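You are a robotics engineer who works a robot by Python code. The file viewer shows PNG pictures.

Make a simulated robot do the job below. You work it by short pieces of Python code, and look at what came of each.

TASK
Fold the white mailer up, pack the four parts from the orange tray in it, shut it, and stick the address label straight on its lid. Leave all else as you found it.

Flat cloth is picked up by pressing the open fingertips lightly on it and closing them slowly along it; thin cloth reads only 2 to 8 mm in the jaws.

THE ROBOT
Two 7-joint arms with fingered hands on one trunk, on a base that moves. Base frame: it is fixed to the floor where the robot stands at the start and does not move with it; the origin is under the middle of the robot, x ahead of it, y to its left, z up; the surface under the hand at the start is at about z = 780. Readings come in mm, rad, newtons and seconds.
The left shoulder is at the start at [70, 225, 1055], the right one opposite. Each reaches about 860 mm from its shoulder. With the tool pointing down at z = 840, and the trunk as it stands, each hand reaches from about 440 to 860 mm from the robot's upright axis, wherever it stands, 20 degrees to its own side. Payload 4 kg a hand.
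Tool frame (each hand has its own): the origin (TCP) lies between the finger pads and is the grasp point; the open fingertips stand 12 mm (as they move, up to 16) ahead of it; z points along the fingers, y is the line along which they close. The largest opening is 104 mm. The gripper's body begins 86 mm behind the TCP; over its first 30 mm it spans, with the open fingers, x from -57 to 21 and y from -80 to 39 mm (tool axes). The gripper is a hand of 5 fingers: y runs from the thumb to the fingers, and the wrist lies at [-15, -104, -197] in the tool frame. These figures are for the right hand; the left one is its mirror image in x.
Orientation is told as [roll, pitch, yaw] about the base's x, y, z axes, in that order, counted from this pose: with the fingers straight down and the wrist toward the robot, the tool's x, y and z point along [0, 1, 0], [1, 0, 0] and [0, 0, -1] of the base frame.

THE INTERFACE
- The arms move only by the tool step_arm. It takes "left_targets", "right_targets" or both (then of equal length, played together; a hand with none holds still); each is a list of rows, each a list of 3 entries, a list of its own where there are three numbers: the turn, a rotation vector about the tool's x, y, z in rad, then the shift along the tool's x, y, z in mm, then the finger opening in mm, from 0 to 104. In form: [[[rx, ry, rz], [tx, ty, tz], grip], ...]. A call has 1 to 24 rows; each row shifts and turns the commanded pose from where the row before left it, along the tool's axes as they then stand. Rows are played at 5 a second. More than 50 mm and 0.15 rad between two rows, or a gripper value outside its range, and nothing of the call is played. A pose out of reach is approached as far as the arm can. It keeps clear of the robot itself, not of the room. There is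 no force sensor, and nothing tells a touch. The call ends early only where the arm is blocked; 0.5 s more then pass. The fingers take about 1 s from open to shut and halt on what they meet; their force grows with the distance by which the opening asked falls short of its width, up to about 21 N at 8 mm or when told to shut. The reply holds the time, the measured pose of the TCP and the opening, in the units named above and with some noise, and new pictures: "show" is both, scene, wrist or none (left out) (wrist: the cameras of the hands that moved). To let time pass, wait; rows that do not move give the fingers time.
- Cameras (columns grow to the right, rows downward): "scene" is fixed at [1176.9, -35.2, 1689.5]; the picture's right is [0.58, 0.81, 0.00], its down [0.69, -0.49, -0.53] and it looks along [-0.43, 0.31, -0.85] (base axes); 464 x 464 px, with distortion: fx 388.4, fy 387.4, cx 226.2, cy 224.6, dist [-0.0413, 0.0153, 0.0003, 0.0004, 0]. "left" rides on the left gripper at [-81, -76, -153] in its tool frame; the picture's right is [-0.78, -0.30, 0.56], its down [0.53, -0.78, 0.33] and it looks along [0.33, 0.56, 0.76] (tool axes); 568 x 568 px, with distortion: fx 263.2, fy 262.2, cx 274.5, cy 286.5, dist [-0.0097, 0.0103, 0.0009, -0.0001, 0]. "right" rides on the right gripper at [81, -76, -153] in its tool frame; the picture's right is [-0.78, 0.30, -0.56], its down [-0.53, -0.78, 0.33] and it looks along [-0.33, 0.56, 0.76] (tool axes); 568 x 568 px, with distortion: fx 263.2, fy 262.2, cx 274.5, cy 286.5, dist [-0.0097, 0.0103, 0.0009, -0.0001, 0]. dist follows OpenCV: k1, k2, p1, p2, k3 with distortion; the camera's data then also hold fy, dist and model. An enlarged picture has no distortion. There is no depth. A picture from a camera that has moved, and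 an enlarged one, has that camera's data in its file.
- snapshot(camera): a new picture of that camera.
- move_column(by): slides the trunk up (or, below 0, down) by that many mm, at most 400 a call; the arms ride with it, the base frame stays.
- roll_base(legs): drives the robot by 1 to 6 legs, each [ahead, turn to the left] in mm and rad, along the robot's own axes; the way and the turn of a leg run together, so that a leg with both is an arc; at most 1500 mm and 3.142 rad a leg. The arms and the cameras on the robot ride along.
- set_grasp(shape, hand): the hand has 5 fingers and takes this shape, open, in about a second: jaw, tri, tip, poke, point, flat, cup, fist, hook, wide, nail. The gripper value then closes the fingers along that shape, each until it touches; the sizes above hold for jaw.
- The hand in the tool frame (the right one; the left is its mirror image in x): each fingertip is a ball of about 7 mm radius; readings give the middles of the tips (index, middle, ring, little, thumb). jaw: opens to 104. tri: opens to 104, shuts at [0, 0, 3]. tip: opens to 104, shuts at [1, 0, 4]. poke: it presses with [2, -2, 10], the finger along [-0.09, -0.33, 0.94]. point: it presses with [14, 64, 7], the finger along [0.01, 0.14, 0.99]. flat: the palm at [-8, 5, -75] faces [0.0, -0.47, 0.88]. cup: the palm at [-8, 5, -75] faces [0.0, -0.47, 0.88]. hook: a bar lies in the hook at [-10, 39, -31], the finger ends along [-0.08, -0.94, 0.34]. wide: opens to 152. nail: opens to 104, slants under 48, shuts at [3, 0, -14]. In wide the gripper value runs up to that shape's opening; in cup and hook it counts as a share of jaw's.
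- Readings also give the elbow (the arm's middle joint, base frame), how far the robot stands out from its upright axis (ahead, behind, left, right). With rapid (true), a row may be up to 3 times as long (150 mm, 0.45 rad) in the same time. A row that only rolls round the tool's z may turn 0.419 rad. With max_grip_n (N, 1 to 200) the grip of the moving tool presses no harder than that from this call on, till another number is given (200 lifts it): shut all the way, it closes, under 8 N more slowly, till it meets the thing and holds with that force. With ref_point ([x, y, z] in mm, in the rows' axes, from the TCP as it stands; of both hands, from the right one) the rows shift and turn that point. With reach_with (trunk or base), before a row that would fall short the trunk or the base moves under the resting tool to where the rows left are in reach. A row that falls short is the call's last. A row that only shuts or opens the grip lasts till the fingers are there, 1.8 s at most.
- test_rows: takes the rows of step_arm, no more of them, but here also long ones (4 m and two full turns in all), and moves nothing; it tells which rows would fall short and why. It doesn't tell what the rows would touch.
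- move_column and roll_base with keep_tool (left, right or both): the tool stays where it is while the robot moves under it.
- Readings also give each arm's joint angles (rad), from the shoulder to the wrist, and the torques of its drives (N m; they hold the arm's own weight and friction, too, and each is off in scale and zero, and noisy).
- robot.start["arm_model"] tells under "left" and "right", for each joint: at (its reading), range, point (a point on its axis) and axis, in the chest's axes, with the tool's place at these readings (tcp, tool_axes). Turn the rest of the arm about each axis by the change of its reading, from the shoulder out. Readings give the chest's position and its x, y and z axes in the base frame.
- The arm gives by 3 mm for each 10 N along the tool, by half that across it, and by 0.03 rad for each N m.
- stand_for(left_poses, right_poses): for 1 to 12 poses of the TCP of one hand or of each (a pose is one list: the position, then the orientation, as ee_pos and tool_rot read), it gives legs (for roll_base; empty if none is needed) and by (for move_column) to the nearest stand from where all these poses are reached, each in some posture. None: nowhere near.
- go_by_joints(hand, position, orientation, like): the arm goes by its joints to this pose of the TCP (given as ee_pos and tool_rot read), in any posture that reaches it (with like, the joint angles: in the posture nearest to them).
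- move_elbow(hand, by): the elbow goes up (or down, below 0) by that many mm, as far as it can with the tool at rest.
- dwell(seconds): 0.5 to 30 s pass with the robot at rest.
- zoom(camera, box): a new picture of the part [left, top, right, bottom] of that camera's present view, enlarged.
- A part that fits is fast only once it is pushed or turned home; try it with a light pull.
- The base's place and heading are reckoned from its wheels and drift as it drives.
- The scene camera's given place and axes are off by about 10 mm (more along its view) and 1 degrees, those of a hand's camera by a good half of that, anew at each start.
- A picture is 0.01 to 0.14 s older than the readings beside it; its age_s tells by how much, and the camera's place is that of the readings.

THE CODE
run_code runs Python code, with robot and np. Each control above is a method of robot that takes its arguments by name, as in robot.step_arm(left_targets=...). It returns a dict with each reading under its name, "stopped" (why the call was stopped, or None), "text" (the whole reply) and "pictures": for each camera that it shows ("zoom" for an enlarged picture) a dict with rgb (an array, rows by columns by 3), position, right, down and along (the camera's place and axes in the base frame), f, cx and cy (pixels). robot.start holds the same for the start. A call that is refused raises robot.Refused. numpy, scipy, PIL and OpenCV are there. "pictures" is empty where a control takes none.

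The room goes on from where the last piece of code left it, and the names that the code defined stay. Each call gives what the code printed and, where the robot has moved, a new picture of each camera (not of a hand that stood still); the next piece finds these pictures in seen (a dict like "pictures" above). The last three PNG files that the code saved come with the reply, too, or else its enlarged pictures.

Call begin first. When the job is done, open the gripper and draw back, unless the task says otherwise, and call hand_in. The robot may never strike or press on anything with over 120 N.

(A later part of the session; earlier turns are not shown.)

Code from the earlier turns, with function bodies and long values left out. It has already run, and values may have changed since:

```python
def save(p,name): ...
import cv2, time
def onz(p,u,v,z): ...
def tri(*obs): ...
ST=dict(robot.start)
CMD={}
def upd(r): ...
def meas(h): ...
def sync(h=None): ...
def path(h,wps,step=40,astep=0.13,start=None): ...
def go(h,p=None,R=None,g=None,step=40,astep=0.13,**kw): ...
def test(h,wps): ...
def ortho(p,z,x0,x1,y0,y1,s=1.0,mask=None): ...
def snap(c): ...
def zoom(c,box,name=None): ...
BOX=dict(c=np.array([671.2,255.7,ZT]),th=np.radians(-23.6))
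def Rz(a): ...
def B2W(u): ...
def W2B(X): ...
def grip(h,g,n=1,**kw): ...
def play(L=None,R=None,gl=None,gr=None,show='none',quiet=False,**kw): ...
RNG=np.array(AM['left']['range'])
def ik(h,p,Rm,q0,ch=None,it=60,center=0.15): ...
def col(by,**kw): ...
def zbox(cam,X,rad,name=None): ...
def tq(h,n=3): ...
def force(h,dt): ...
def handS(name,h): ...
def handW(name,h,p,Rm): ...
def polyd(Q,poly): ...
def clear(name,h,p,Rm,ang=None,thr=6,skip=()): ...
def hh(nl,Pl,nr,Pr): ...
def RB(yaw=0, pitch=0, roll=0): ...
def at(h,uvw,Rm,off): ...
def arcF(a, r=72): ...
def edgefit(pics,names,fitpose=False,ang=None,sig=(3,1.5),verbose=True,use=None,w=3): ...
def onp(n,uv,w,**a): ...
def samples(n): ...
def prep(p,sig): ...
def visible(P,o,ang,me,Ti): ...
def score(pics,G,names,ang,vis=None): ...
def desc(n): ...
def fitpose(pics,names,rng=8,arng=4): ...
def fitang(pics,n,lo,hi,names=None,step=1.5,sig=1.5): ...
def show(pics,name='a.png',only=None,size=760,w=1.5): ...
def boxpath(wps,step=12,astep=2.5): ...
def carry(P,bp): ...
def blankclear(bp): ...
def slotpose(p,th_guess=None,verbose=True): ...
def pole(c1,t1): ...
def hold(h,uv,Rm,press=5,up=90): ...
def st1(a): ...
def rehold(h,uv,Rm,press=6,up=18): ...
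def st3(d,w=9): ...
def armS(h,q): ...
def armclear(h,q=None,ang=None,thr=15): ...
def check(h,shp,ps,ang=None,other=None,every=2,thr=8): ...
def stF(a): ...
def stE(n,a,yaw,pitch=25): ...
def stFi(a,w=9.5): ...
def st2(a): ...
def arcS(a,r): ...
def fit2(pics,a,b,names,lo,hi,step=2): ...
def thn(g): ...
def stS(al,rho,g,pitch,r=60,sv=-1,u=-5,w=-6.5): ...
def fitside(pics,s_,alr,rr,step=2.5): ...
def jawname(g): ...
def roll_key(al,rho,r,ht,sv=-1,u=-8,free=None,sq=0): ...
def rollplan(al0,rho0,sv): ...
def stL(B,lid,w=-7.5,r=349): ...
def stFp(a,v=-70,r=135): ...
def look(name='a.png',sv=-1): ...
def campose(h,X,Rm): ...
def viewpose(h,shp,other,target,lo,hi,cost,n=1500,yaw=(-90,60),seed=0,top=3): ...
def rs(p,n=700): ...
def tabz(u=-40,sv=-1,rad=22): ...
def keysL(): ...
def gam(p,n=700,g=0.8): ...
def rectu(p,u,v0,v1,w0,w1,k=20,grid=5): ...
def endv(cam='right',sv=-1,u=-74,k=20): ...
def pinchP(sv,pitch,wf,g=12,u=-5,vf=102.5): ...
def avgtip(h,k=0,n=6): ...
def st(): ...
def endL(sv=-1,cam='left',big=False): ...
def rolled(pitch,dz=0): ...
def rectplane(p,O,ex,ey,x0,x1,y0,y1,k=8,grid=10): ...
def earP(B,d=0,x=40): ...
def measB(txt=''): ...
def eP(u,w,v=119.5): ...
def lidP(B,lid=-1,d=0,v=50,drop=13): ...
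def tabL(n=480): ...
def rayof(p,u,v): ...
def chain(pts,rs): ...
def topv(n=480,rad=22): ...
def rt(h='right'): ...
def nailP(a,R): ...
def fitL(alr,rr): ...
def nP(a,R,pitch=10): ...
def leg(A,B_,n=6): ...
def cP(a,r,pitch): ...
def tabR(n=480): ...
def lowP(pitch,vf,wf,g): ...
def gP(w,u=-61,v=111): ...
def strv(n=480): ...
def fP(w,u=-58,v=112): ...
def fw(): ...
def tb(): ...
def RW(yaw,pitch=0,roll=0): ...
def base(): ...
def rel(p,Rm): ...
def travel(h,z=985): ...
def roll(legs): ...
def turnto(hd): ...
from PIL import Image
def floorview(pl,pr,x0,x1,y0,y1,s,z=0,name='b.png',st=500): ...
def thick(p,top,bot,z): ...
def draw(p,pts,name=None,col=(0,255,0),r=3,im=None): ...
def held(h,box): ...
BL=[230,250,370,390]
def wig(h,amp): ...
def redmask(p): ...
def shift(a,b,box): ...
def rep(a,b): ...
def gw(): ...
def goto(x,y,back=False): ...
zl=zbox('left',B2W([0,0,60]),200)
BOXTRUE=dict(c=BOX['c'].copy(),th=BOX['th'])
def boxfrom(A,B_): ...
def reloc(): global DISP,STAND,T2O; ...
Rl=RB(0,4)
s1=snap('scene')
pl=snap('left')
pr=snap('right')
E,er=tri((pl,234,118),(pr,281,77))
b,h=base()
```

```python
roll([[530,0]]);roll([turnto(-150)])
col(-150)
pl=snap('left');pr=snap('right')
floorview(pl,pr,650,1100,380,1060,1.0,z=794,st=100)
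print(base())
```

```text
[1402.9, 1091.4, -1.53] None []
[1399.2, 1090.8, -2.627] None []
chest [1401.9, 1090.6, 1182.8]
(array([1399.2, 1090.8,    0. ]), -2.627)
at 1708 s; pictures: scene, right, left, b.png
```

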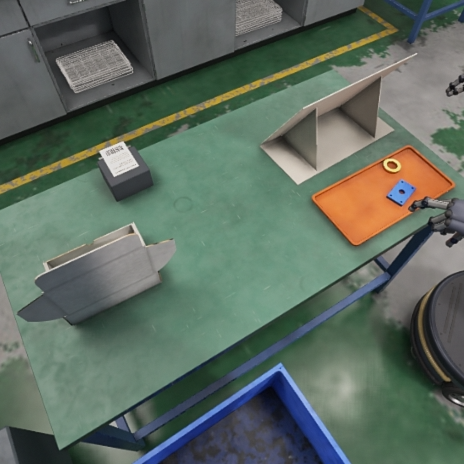

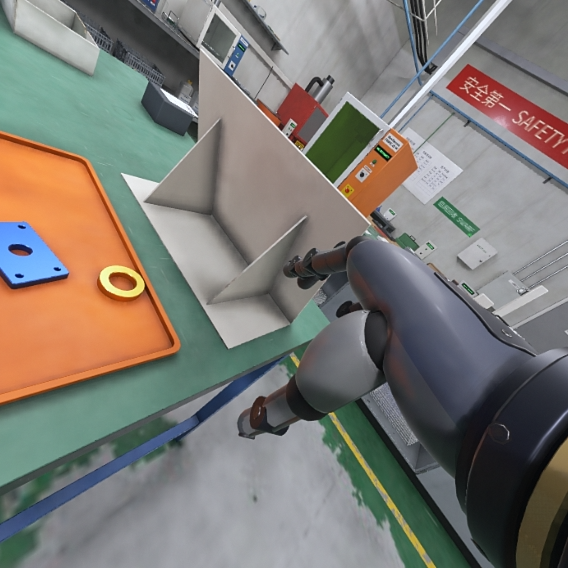

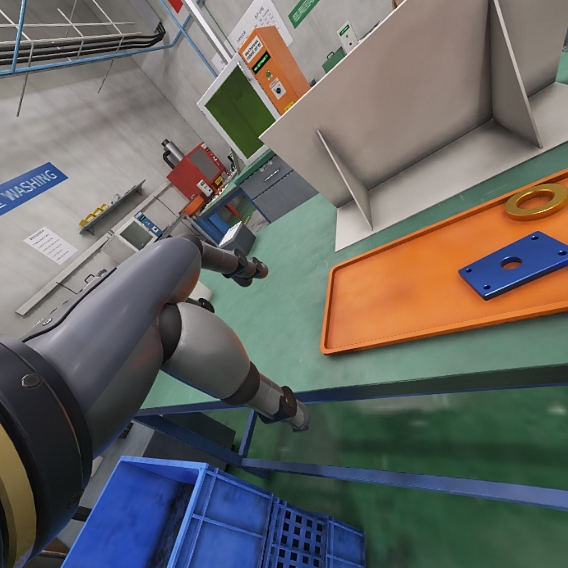

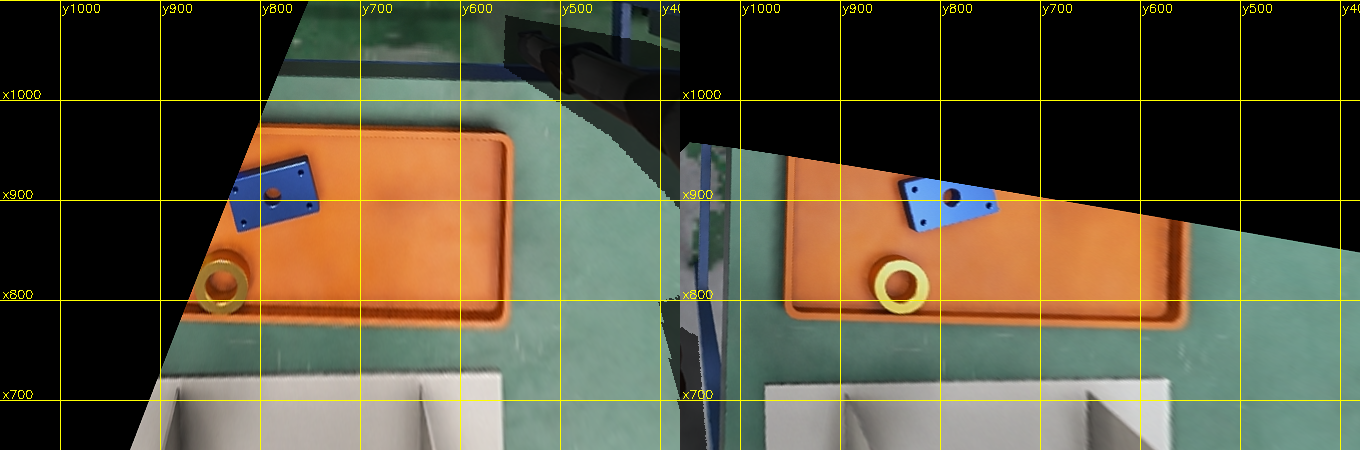

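```python
roll([[55,0]]);print(base())
q0=ST['left_joint angles']
for nm,p,yaws in(('ring',[815,838,796],(235,250,260,268,100,90)),('blue',[903,787,796],(194,)),('A',[790,480,793],(180,200,220,240)),('B',[880,450,793],(180,200,220,240)),('C',[830,430,793],(180,200,220))):
    for y in yaws:
        q,e,mg,el=ik('left',p,RW(y,1),[0.6,0.6,-0.7,1.5,0.9,-1.1,0.2]);print(nm,y,q.round(1),'e %.3f mg %.2f'%(e,mg),el.round())
print(RNG)
```

```text
[1355.6, 1064.7, -2.628] None []
(array([1355.6, 1064.7,    0. ]), -2.628)
ring 235 [ 0.9 -0.1 -1.2  1.2  0.1 -1.6  1.5] e 0.000 mg 0.28 [1157.  761.  978.]
ring 250 [ 0.9 -0.2 -1.2  1.   0.1 -1.7  1.7] e 0.000 mg 0.18 [1140.  787.  993.]
ring 260 [ 0.9 -0.3 -1.2  0.9  0.1 -1.8  1.8] e 0.000 mg 0.11 [1127.  805. 1008.]
ring 268 [ 1.  -0.4 -1.2  0.7  0.2 -1.8  1.9] e 0.000 mg 0.05 [1117.  821. 1023.]
ring 100 [ 1.1 -0.1 -1.1  0.6  1.6 -1.3 -1.5] e 0.000 mg 0.32 [1125.  727. 1046.]
ring 90 [ 1.2 -0.3 -1.   0.2  1.5 -1.4 -1.8] e 0.012 mg 0.15 [1099.  774. 1078.]
blue 194 [ 0.7  0.4 -1.   1.8  0.3 -1.3  0.8] e 0.000 mg 0.69 [1279.  651.  939.]
A 180 [ 1.2  0.1 -1.   0.   1.5 -0.8 -0.9] e 0.132 mg 0.00 [1141.  661. 1087.]
A 200 [ 1.1  0.2 -0.7  0.3  0.8 -0.7 -0.2] e 0.000 mg 0.28 [1160.  650. 1062.]
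A 220 [ 1.1  0.2 -0.8  0.5  0.5 -0.8  0.5] e 0.000 mg 0.42 [1164.  654. 1048.]
A 240 [ 1.2 -0.  -0.8  0.1  0.2 -0.8  0.9] e 0.001 mg 0.09 [1123.  696. 1082.]
B 180 [ 0.9  0.5 -0.7  0.7  1.2 -0.9 -0.6] e 0.000 mg 0.71 [1256.  588. 1022.]
B 200 [ 0.9  0.5 -0.7  1.   0.8 -0.9  0. ] e 0.000 mg 0.91 [1274.  589. 1005.]
B 220 [ 0.9  0.5 -0.7  1.   0.5 -1.   0.5] e 0.000 mg 0.87 [1270.  598.  997.]
B 240 [ 0.9  0.4 -0.7  1.   0.2 -1.2  0.9] e 0.000 mg 0.79 [1248.  614.  995.]
C 180 [ 1.2  0.2 -0.9  0.   1.5 -0.8 -1. ] e 0.128 mg 0.00 [1160.  635. 1089.]
C 200 [ 1.1  0.3 -0.7  0.4  0.9 -0.8 -0.3] e 0.000 mg 0.35 [1189.  621. 1054.]
C 220 [ 1.1  0.3 -0.7  0.6  0.5 -0.8  0.4] e 0.000 mg 0.52 [1197.  624. 1037.]
[[-1.2  3. ]
 [-0.4  2.6]
 [-2.6  2.6]
 [ 0.   2.5]
 [-2.9  2.9]
 [-2.   2. ]
 [-3.   3. ]]
at 1712 s; pictures: scene, right, left
```

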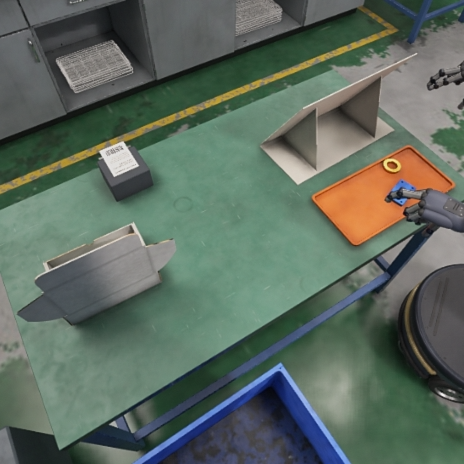

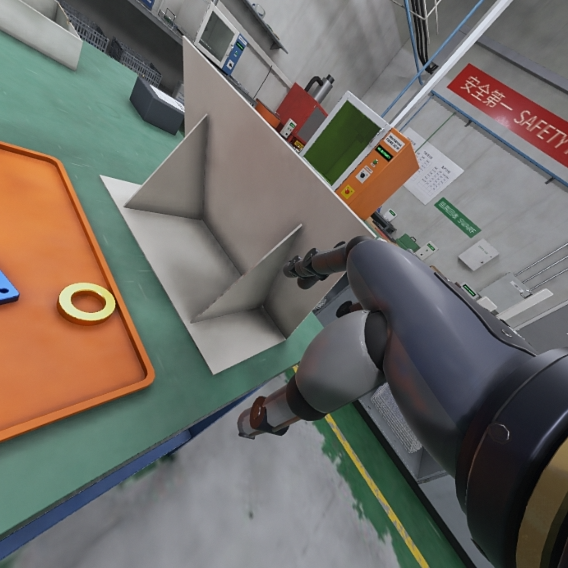

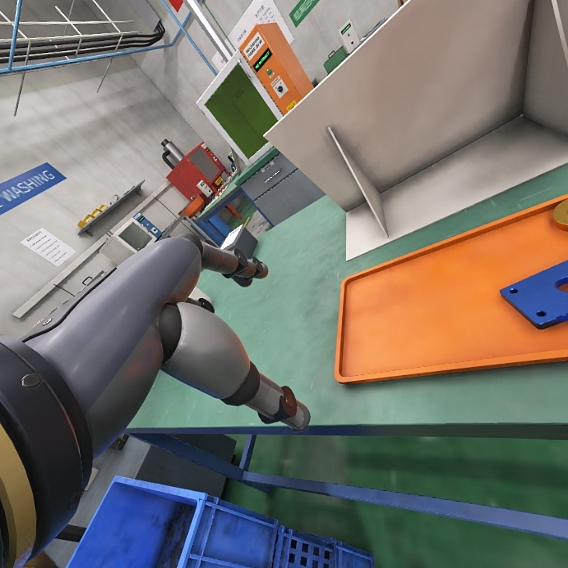

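```python
go('right',[880,1130,985],step=30,quiet=True)
BLU=np.array([903,787.]);Rl=RW(194,0.8)
play(L=path('left',[(np.r_[BLU,930],Rl),(np.r_[BLU,850],Rl)]),gl=72)
zl=zbox('left',np.r_[BLU,794],75);pl=snap('left');pr=snap('right')
def parts(p,z,col,roi=None):
    c=np.array(roi,float);x0,x1,y0,y1=c[0]-90,c[0]+90,c[1]-90,c[1]+90
    im,m,uv=ortho(p,z,x0,x1,y0,y1,0.25);im=im.copy()
    for k in range(-80,81,20):
        a=int((90-k)*4);cv2.line(im,(0,a),(719,a),(255,255,255) if k else (0,255,0),1);cv2.line(im,(a,0),(a,719),(255,255,255) if k else (0,255,0),1)
        cv2.putText(im,'%d'%(c[0]+k),(2,a-2),0,0.45,(255,255,0));cv2.putText(im,'%d'%(c[1]+k),(a+2,12),0,0.45,(255,255,0))
    return im
Image.fromarray(np.hstack([parts(zl,794.5,None,BLU),parts(pr,794.5,None,BLU)])).save('a.png')
```

```text
NOTE ['right hand out of reach, approached as far as the arm can: row 4 (row 4: joint 4 at its end (1 is at the shoulder); short by 18.0 mm and 0.0 rad)']
Traceback (most recent call last):
  File "code259", line 1, in <module>
    go('right',[880,1130,985],step=30,quiet=True)
    ~~^^^^^^^^^^^^^^^^^^^^^^^^^^^^^^^^^^^^^^^^^^^
  File "code3", line 59, in go
    return play(L=ps,gl=g,**kw) if h=='left' else play(R=ps,gr=g,**kw)
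                                                  ~~~~^^^^^^^^^^^^^^^^
  File "code25", line 24, in play
    raise RuntimeError('move cut short: %s %s'%(r.get('stopped'),[(h,ST[h+'_ee_pos'],ST[h+'_tool_rot']) for h in P]))
RuntimeError: move cut short: None [('right', [835.0, 1073.3, 975.3], [0.0, -0.436, -2.412])]
at 1716 s; pictures: scene, right
```

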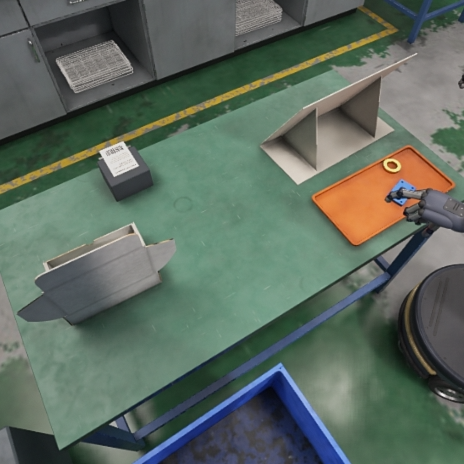

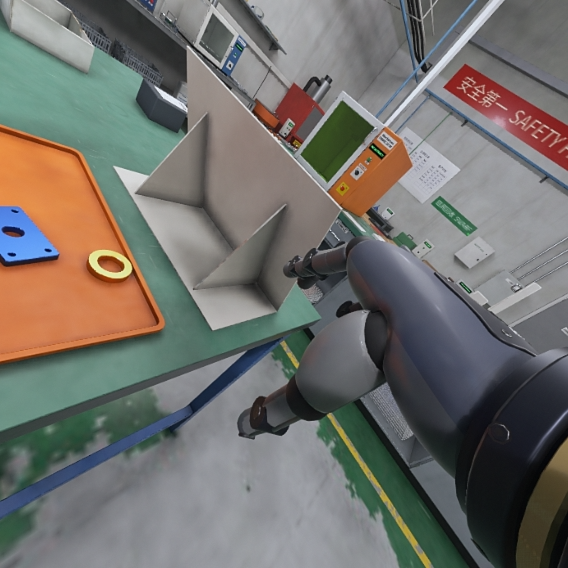

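```python
BLU=np.array([903,787.]);Rl=RW(194,0.8)
play(L=path('left',[(np.r_[BLU,930],Rl),(np.r_[BLU,850],Rl)]),gl=72)
zl=zbox('left',np.r_[BLU,794],75);pl=snap('left');pr=snap('right')
def parts(p,z,roi):
    c=np.array(roi,float);x0,x1,y0,y1=c[0]-90,c[0]+90,c[1]-90,c[1]+90
    im,m,uv=ortho(p,z,x0,x1,y0,y1,0.25);im=im.copy()
    for k in range(-80,81,20):
        a=int((90-k)*4);cv2.line(im,(0,a),(719,a),(255,255,255) if k else (0,255,0),1);cv2.line(im,(a,0),(a,719),(255,255,255) if k else (0,255,0),1)
        cv2.putText(im,'%d'%(c[0]+k),(2,a-2),0,0.45,(255,255,0));cv2.putText(im,'%d'%(c[1]+k),(a+2,12),0,0.45,(255,255,0))
    return im
Image.fromarray(np.hstack([parts(zl,794.5,BLU),parts(pr,794.5,BLU)])).save('a.png')
```

```text
left pos [901.8 787.3 851.1] err [-1.2  0.3  1.1] aerr 0.002 grip 71.2 q [ 0.6  0.2 -0.8  1.8  0.2 -1.5  0.6]
at 1722 s; pictures: scene, left, a.png
```

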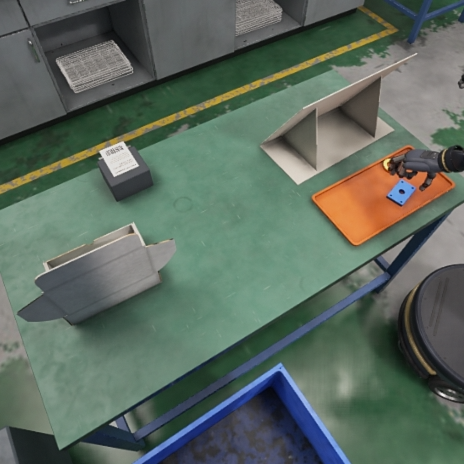

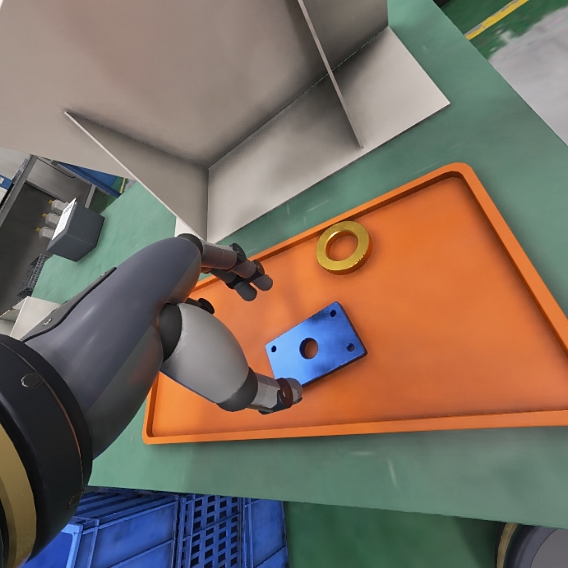

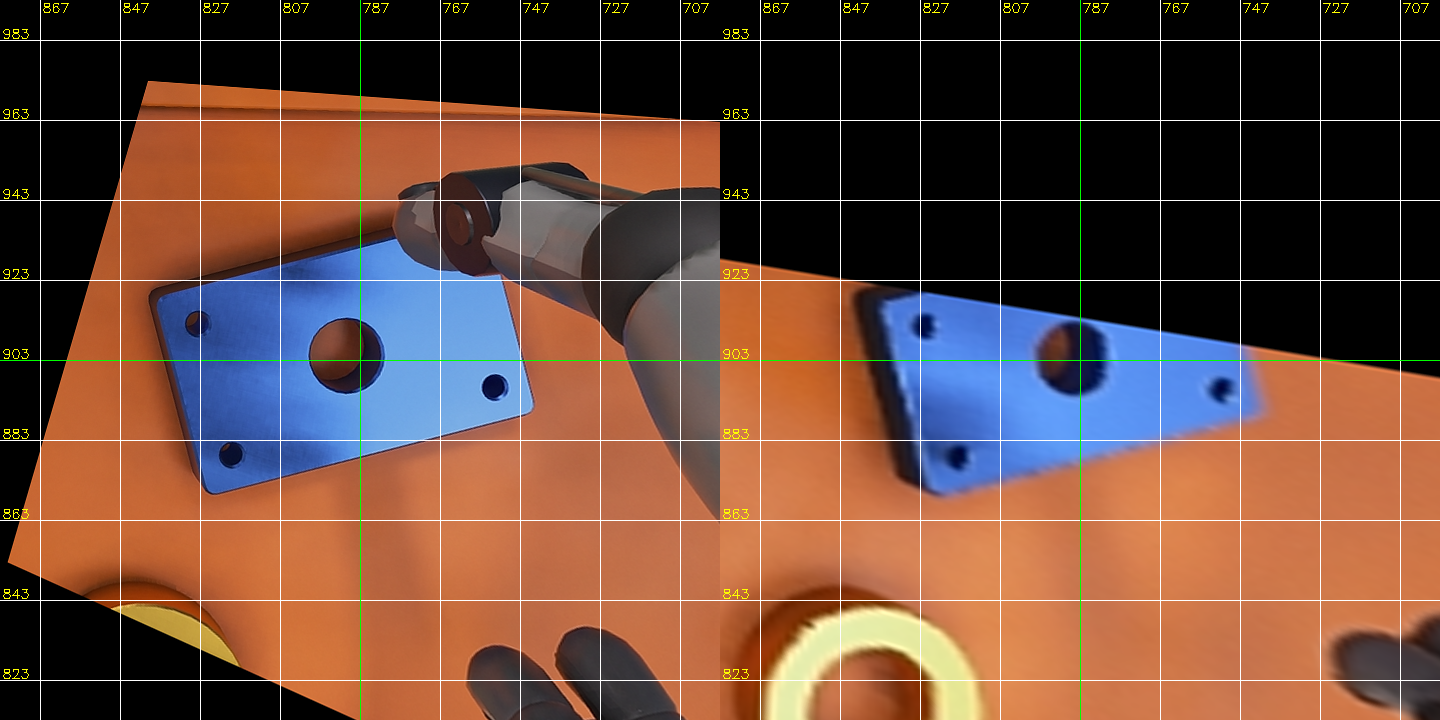

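```python
def down(h,xy,zs,thr=2.0):
    go(h,np.r_[xy,zs[0]+8],step=15,quiet=True);go(h,np.r_[xy,zs[0]+3],quiet=True)
    t0=tq(h,3)
    for z in zs:
        go(h,np.r_[xy,z],quiet=True);f=force(h,tq(h,2)-t0);print(z,meas(h)[0].round(1),np.round(f,1),ST[h+'_grip_width'])
        if f[2]<-thr: return z
    return z
BLU=np.array([904.7,790.]);z=down('left',BLU,[799,797.5,796,794.5,793])
play(L=[CMD['left']]*4,gl=[66,60,55,52],quiet=True)
play(L=[CMD['left']]*2,gl=0,max_grip_n=11)
print(ST['left_fingertips'])
go('left',np.r_[BLU,826],step=8)
a0=held('left',BL);save(a0,'a.png')
```

```text
799 [902.8 789.9 798.9] [ 0.3  0.1 -0. ] 71.2
797.5 [904.4 790.  797.8] [ 0.5 -0.1 -0.3] 71.2
796 [904.4 789.8 796. ] [-0.1 -0.4 -1.2] 76.0
794.5 [904.8 789.3 795.4] [-0.1  0.1 -3.5] 72.8
left pos [902.2 789.9 796.4] err [-2.5 -0.1  1.9] aerr 0.005 grip 45.7 q [ 0.5  0.3 -0.9  1.8  0.2 -1.4  0.6]
[[-9.9, 29.2, 3.7], [8.1, 29.0, 3.7], [25.2, -7.0, -60.5], [35.7, -7.7, -67.4], [-0.9, -33.7, 3.5]]
left pos [902.9 788.5 826.1] err [-1.8 -1.5  0.1] aerr 0.001 grip 45.4 q [ 0.6  0.3 -0.8  1.8  0.2 -1.4  0.6]
at 1746 s; pictures: scene, left, a.png
```

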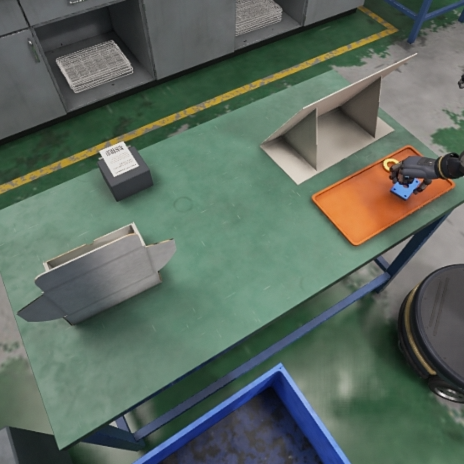

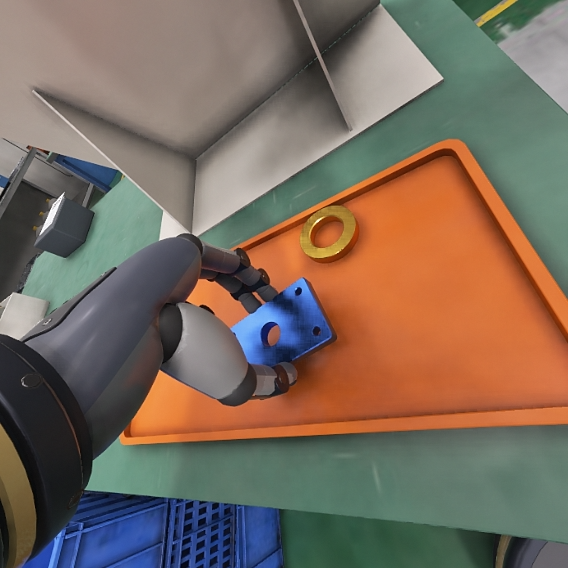

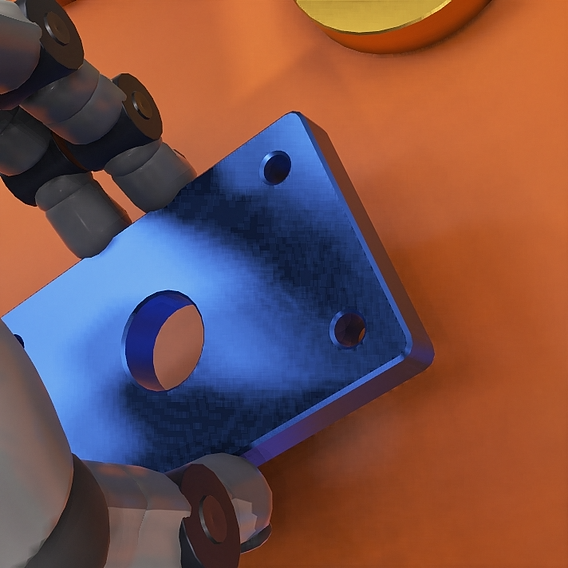

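```python
A_=np.array([812,462.]);RA=RW(208,1.5)
w=[(np.r_[885,560,828],RW(202,1)),(np.r_[A_,822],RA)]
print(test('left',w+[(np.r_[A_,790],RA)]))
play(L=path('left',w,step=25));gw()
z=down('left',A_,[796,794,792,790,788.5])
grip('left',56,quiet=True);grip('left',70,quiet=True)
go('left',np.r_[A_+[15,10],850],RW(208,4),step=15)
```

```text
every row is in reach
left fingertips at the last pose, as now bent (base frame): [[781.0, 456.0, 786.0], [789.0, 441.0, 786.0], [829.0, 443.0, 854.0], [835.0, 433.0, 859.0], [839.0, 477.0, 785.0]]
left pos [811.3 460.3 819.6] err [-0.7 -1.7 -2.4] aerr 0.001 grip 45.9 q [ 1.   0.3 -0.6  0.7  0.6 -0.9  0.1]
   grip 45.9 97.3
796 [811.1 461.5 794.2] [ 0.4  0.  -0.1] 45.6
794 [811.2 460.8 792.9] [ 0.2  0.2 -0.2] 45.4
792 [811.1 461.1 792.6] [ 0.2 -0.5 -3.6] 45.0
left pos [826.7 471.7 850.1] err [-0.3 -0.3  0.1] aerr 0.004 grip 69.4 q [ 0.9  0.4 -0.6  1.   0.5 -1.   0.2]
at 1769 s; pictures: scene, left
```

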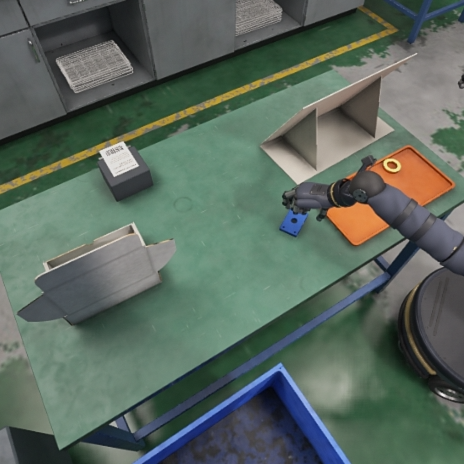

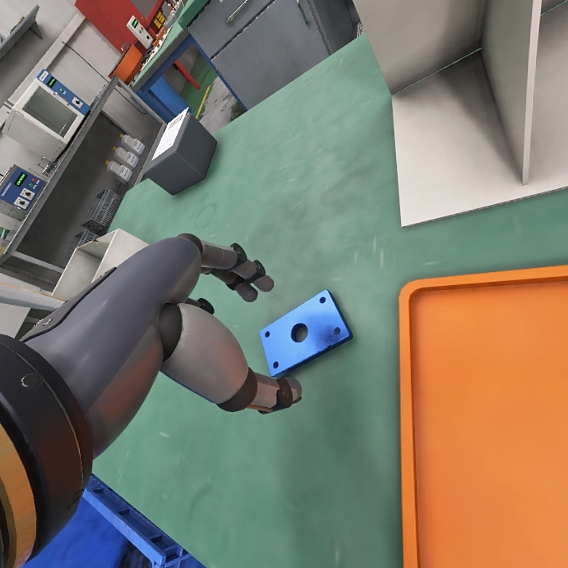

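```python
RNGP=np.array([815.5,839.5]);Rg=RW(103,0.8)
w=[(np.r_[880,620,870],RW(175,2)),(np.r_[850,790,855],RW(120,1)),(np.r_[RNGP,845],Rg)]
print(test('left',w+[(np.r_[RNGP,794],Rg)]))
L=path('left',w,step=30,astep=0.12)
H=np.vstack([np.vstack(list(handW('jaw79','left',*P).values())) for P in L]);print('min x of hand',(H[:,0]-H[:,3]).min())
print(min(hh('jaw79',P,'jaw104',meas('right'))[0] for P in L))
```

```text
every row is in reach
left fingertips at the last pose, as now bent (base frame): [[814.0, 882.0, 790.0], [796.0, 880.0, 790.0], [791.0, 826.0, 848.0], [780.0, 823.0, 855.0], [824.0, 798.0, 789.0]]
min x of hand 755.5141552868535
160
at 1772 s; pictures: scene
```

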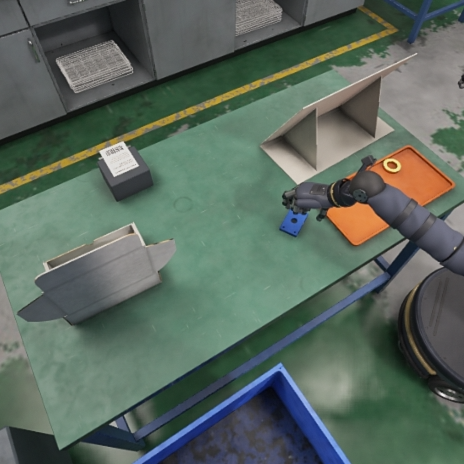

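```python
Rg=RW(97,0.8)
w=[(np.r_[880,620,870],RW(175,2)),(np.r_[850,790,855],RW(120,1)),(np.r_[RNGP,840],Rg)]
t=test('left',w+[(np.r_[RNGP,793],Rg)]);print(t)
assert 'every row' in t
play(L=path('left',w,step=30,astep=0.12),gl=72)
zl=zbox('left',np.r_[RNGP,794],75);pr=snap('right')
Image.fromarray(np.hstack([parts(zl,794.5,RNGP),parts(pr,794.5,RNGP)])).save('a.png')
```

```text
every row is in reach
left fingertips at the last pose, as now bent (base frame): [[818.0, 882.0, 789.0], [800.0, 881.0, 789.0], [790.0, 829.0, 847.0], [778.0, 826.0, 854.0], [819.0, 797.0, 788.0]]
left pos [813.1 841.2 840.1] err [-2.4  1.7  0.1] aerr 0.005 grip 71.0 q [ 1.1 -0.1 -0.9  0.6  1.4 -1.5 -1.4]
at 1780 s; pictures: scene, left, a.png
```

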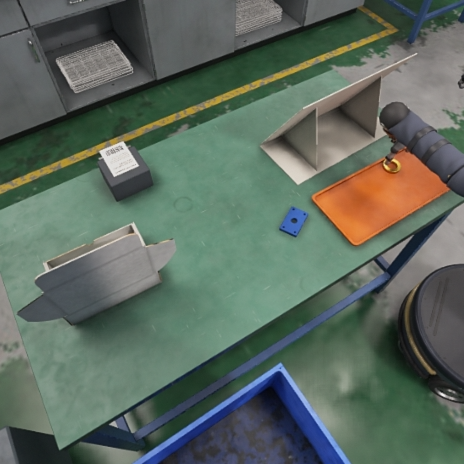

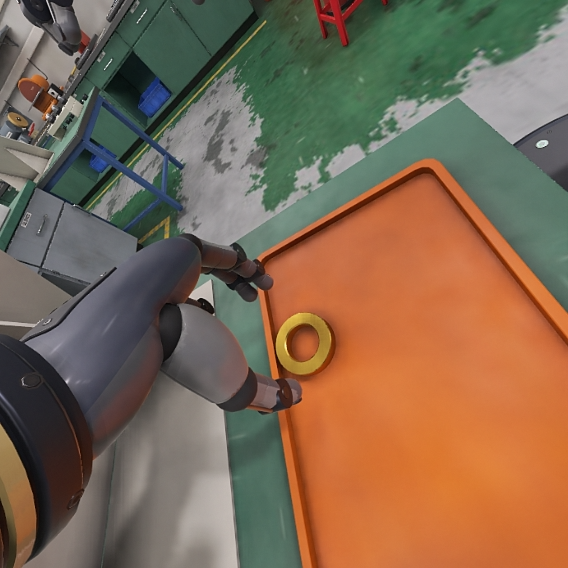

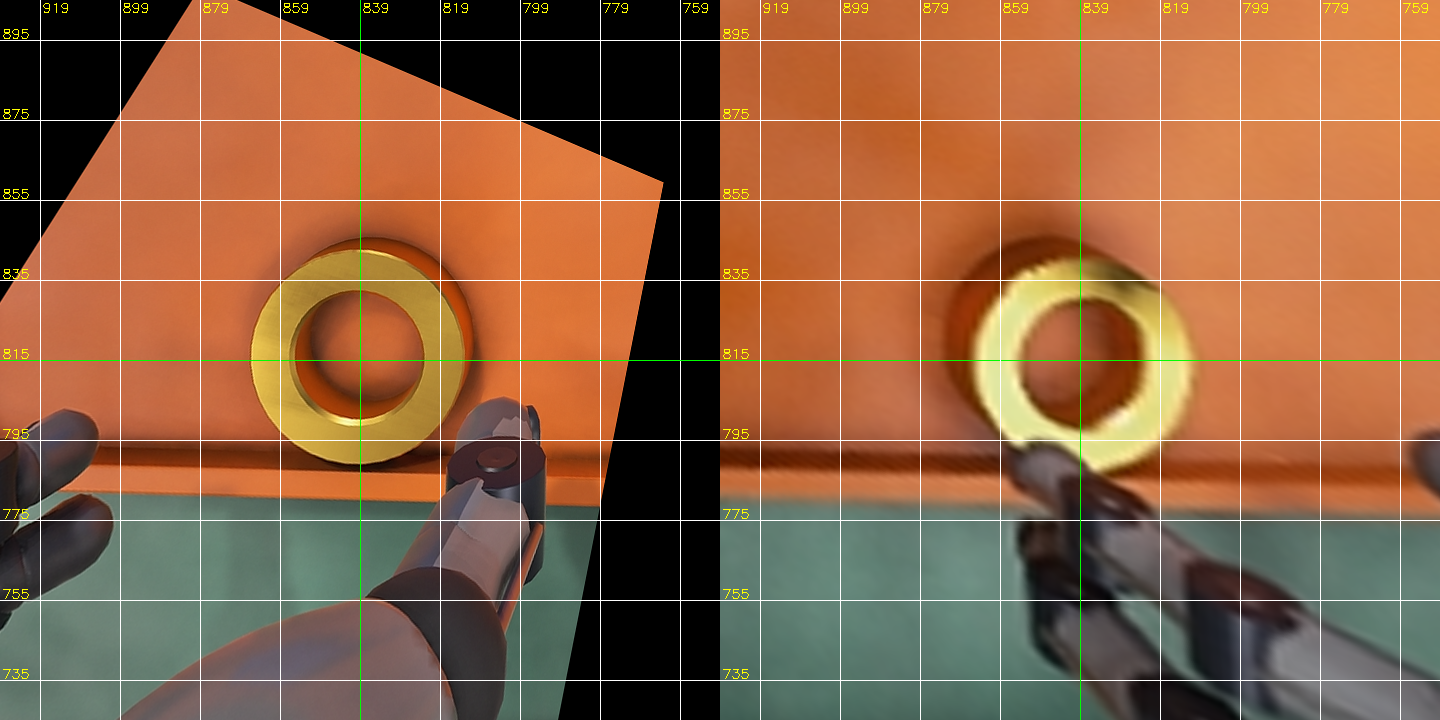

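```python
RC=np.array([818.8,838.6]);z=down('left',RC,[798,796.5,795,793.5])
play(L=[CMD['left']]*4,gl=[66,61,57,54],quiet=True)
play(L=[CMD['left']]*2,gl=0,max_grip_n=10)
print(ST['left_fingertips'])
go('left',np.r_[RC+[4,0],826],step=8)
a0=held('left',BL);save(a0,'a.png')
```

```text
798 [817.9 839.8 796.4] [0.1 0.2 0.2] 71.0
796.5 [816.9 839.4 797.1] [ 0.7 -0.1 -0.6] 71.0
795 [816.6 839.8 795.1] [ 0.8 -0.  -1.6] 71.4
793.5 [816.  840.  796.3] [ 0.9 -0.4 -6.2] 73.4
left pos [815.6 839.5 797.2] err [-3.2  0.9  3.7] aerr 0.004 grip 46.1 q [ 1.2 -0.1 -1.2  0.5  1.7 -1.3 -1.5]
[[-8.4, 27.5, 3.6], [9.8, 28.2, 3.9], [25.6, -6.6, -59.0], [36.1, -8.6, -65.8], [0.1, -33.6, 3.3]]
left pos [821.  837.6 824.9] err [-1.8 -1.  -1.1] aerr 0.003 grip 45.0 q [ 1.2 -0.  -1.3  0.7  1.8 -1.3 -1.4]
at 1803 s; pictures: scene, left, a.png
```

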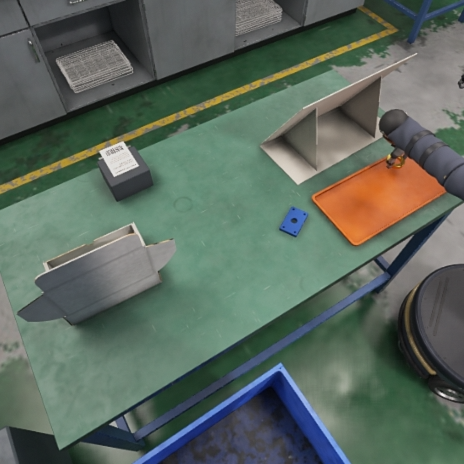

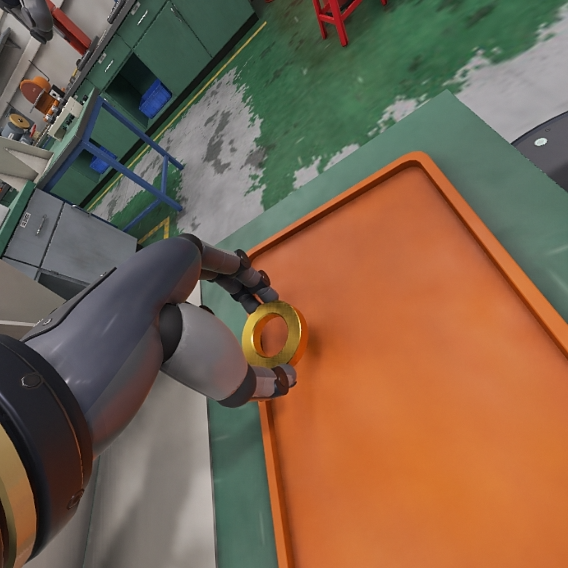

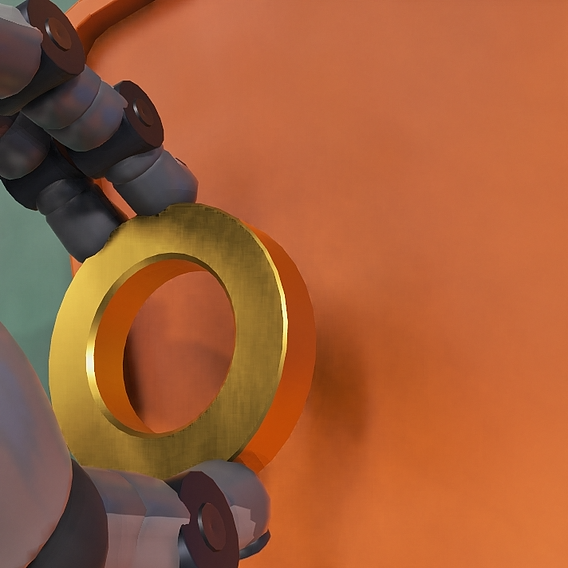

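```python
B_=np.array([868,392.]);RBp=RW(220,2)
w=[(np.r_[855,780,828],RW(125,1)),(np.r_[890,620,828],RW(185,1)),(np.r_[900,470,826],RW(212,1.5)),(np.r_[B_,815],RBp)]
t=test('left',w+[(np.r_[B_,790],RBp)]);print(t)
assert 'every row' in t
play(L=path('left',w,step=22,astep=0.11));gw()
z=down('left',B_,[796,794,792,790,788.5])
grip('left',58,quiet=True);grip('left',70,quiet=True)
go('left',np.r_[B_+[25,25],860],RW(218,6),step=15)
```

```text
every row is in reach
left fingertips at the last pose, as now bent (base frame): [[840.0, 381.0, 785.0], [850.0, 367.0, 785.0], [888.0, 377.0, 854.0], [897.0, 369.0, 858.0], [892.0, 414.0, 784.0]]
left pos [866.7 393.2 813.4] err [-1.3  1.2 -1.6] aerr 0.003 grip 44.9 q [ 1.2  0.5 -1.3  0.7  0.9 -0.8  0.6]
   grip 44.9 97.3
796 [865.3 391.9 794.9] [ 0.6  0.2 -0.4] 44.6
794 [866.9 392.4 793.7] [ 0.5 -0.2 -1. ] 44.6
792 [866.7 392.7 793.5] [ 2.4  0.  -4.9] 44.7
left pos [892.  418.7 858.1] err [-1.   1.7 -1.9] aerr 0.004 grip 69.4 q [ 1.2  0.7 -1.3  1.2  0.8 -0.8  0.8]
at 1830 s; pictures: scene, left
```

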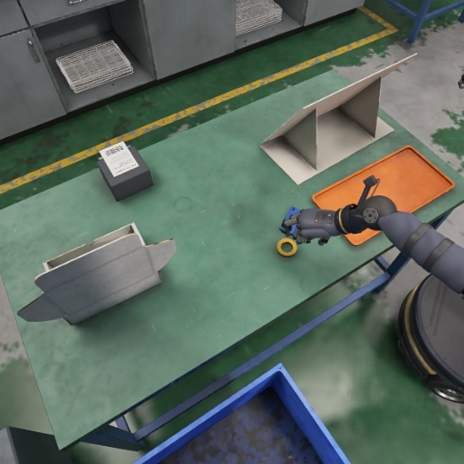

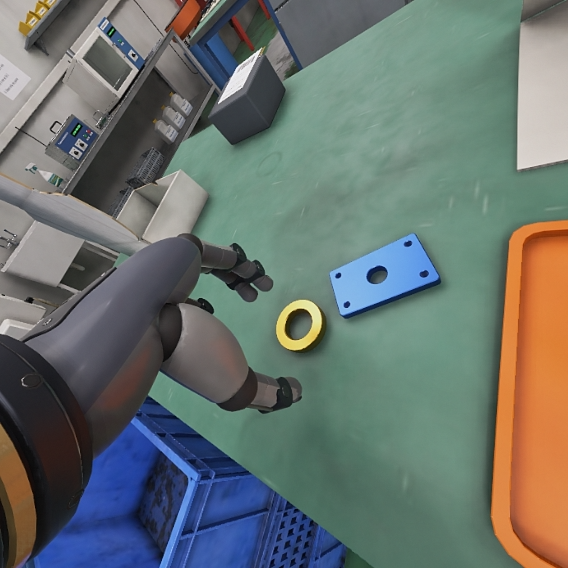

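```python
play(L=path('left',[travel('left',965)],step=35),R=path('right',[travel('right',965)],step=35),gl=104,gr=104,max_grip_n=200,quiet=True)
for h in('left','right'):
    dz=925-ST[h+'_elbow'][2]
    if abs(dz)>15: upd(robot.move_elbow(hand=h,by=float(dz)))
sync();col(150);print(ST['stands out'],ST['left_elbow'],ST['right_elbow'])
roll([[-55,0]])
dth=np.radians(2.5);T2=lambda X:(np.array(X,float)-[891.5,779.8,780])@Rz(dth).T+[904,790,780]
goto(*T2([1394,1620,780])[:2],back=True)
goto(*T2([-107,1620,780])[:2],back=True)
```

```text
chest [1354.9, 1063.6, 1331.9]
[587.0, 270.0, 499.0, 499.0] [1448.8, 631.9, 1072.0] [1036.4, 1368.3, 1072.5]
[1398.1, 1094.9, -2.62] None []
[1401.8, 1088.7, -1.514] None []
   grip 103.9 97.3
[1365.1, 1656.3, -1.505] None []
   grip 103.9 97.3
[1366.6, 1657.9, 0.044] None []
   grip 103.9 97.3
[-132.0, 1596.7, 0.051] None []
   grip 103.9 97.3
at 1863 s; pictures: scene, right, left
```

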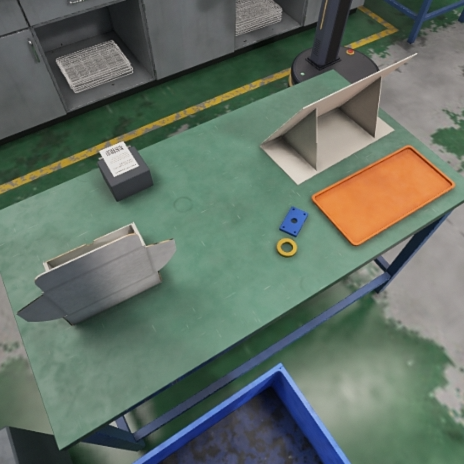

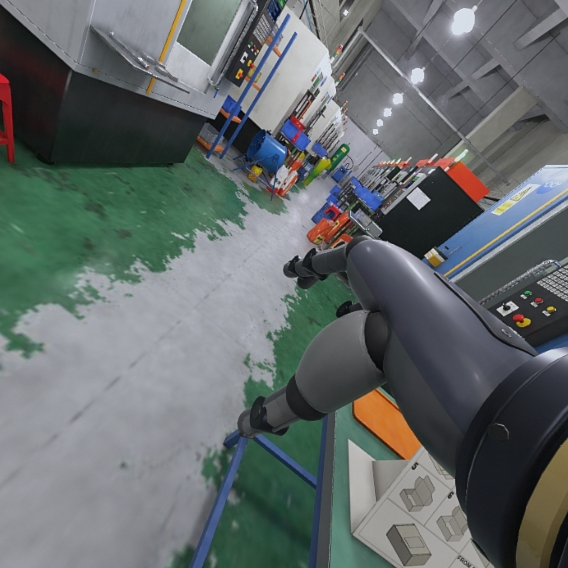

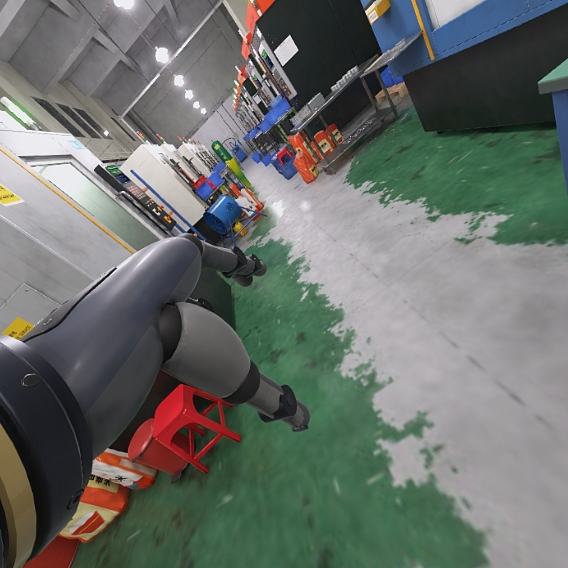

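```python
goto(*T2([-105,10,780])[:2],back=True)
roll([turnto(3)])
pl=snap('left');pr=snap('right')
S=snap('scene');print('scene blue',onz(S,293,221,790.5),'ring',onz(S,286,246,790.5))
Image.fromarray(np.hstack([pl['rgb'],pr['rgb']])).save('a.png')
```

```text
[-126.4, 1596.4, 1.627] None []
   grip 103.9 97.3
[-57.7, -47.9, 1.597] None []
   grip 103.9 97.3
[-54.1, -50.1, 0.068] None []
scene blue [796.9 453.7 790.5] ring [847.2 386.5 790.5]
at 1885 s; pictures: scene, right, left, a.png
```

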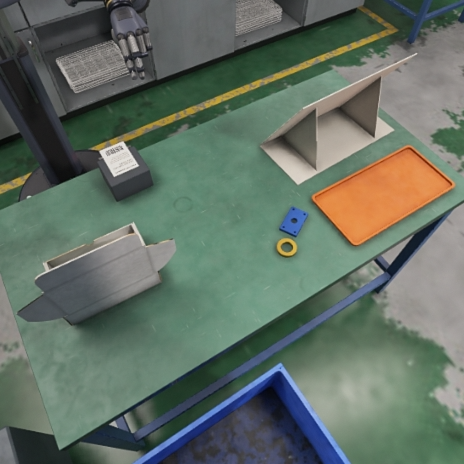

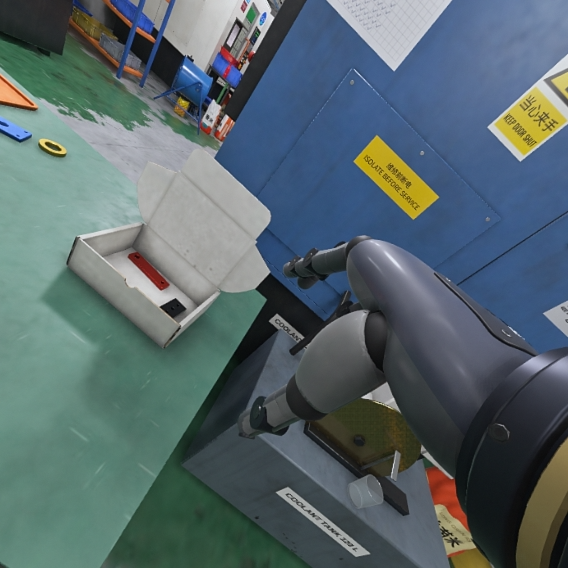

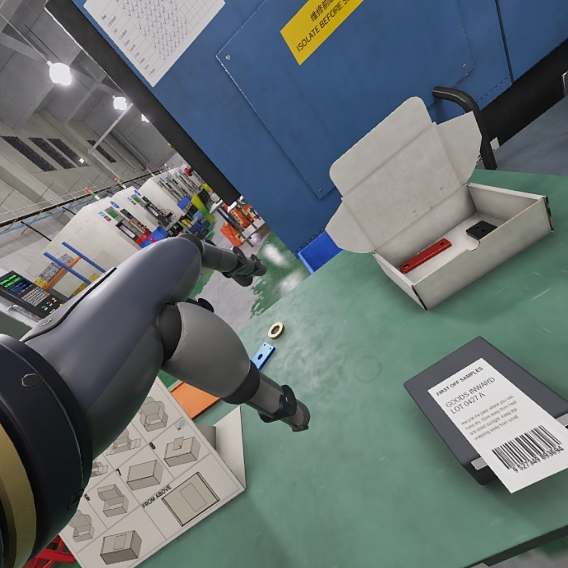

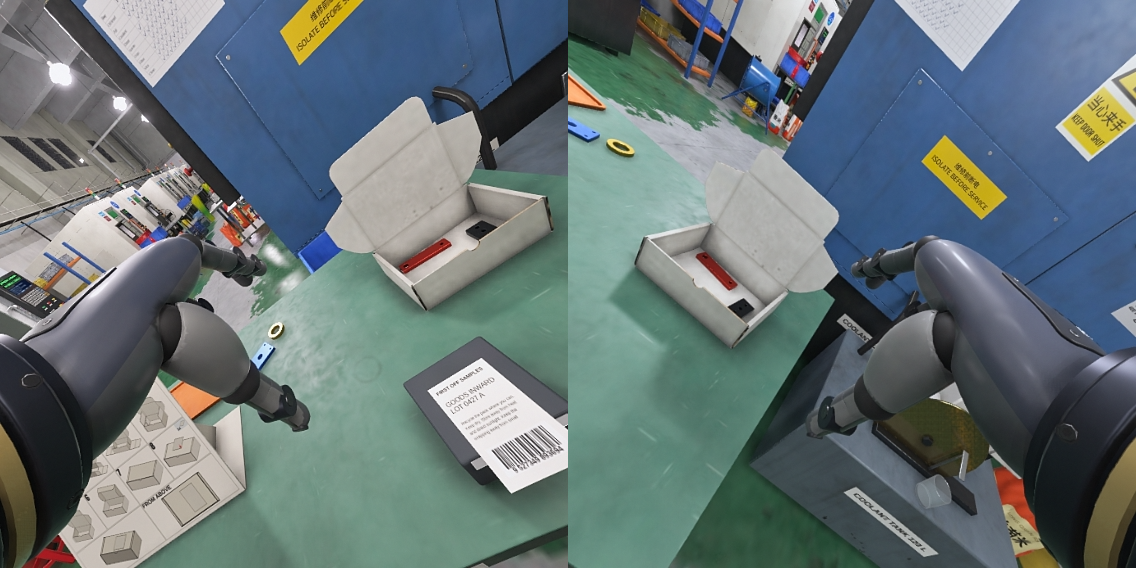

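```python
A=(onz(pl,426,310,780)+onz(pr,66,265,780))/2;B_=(onz(pl,554,231,780)+onz(pr,164,348,780))/2;print(onz(pl,426,310,780),onz(pr,66,265,780),onz(pl,554,231,780),onz(pr,164,348,780))
boxfrom(A,B_)
zl=zbox('left',B2W([0,0,100]),220);zr=zbox('right',B2W([0,0,100]),220)
fitpose([zl,zr],['base','oR','sR','F','B','lid','dR','dL','oL'],6,2);reloc()
show([zl,zr],'a.png')
z1=zoom('left',[110,410,240,540]);z2=zoom('left',[60,380,190,510]);z3=zoom('left',[50,460,158,568])
Image.fromarray(np.hstack([z1['rgb'],z2['rgb'],z3['rgb']])).save('b.png')
```

```text
[670.8  64.1 780. ] [667.2  66.7 780. ] [ 661.  -172.7  780. ] [ 664.4 -171.4  780. ]
{'c': array([742.8, -55.4, 780. ]), 'th': np.float64(-0.026710142397038172)}
pose [743.9 -55.4 780. ] -0.64 score 214
true base [-142.5   16.   780. ] -0.30059570286768145 DISP [[378.0, 48.0, 780.0], [538.0, 185.0, 857.0]]
at 1891 s; pictures: a.png, b.png
```

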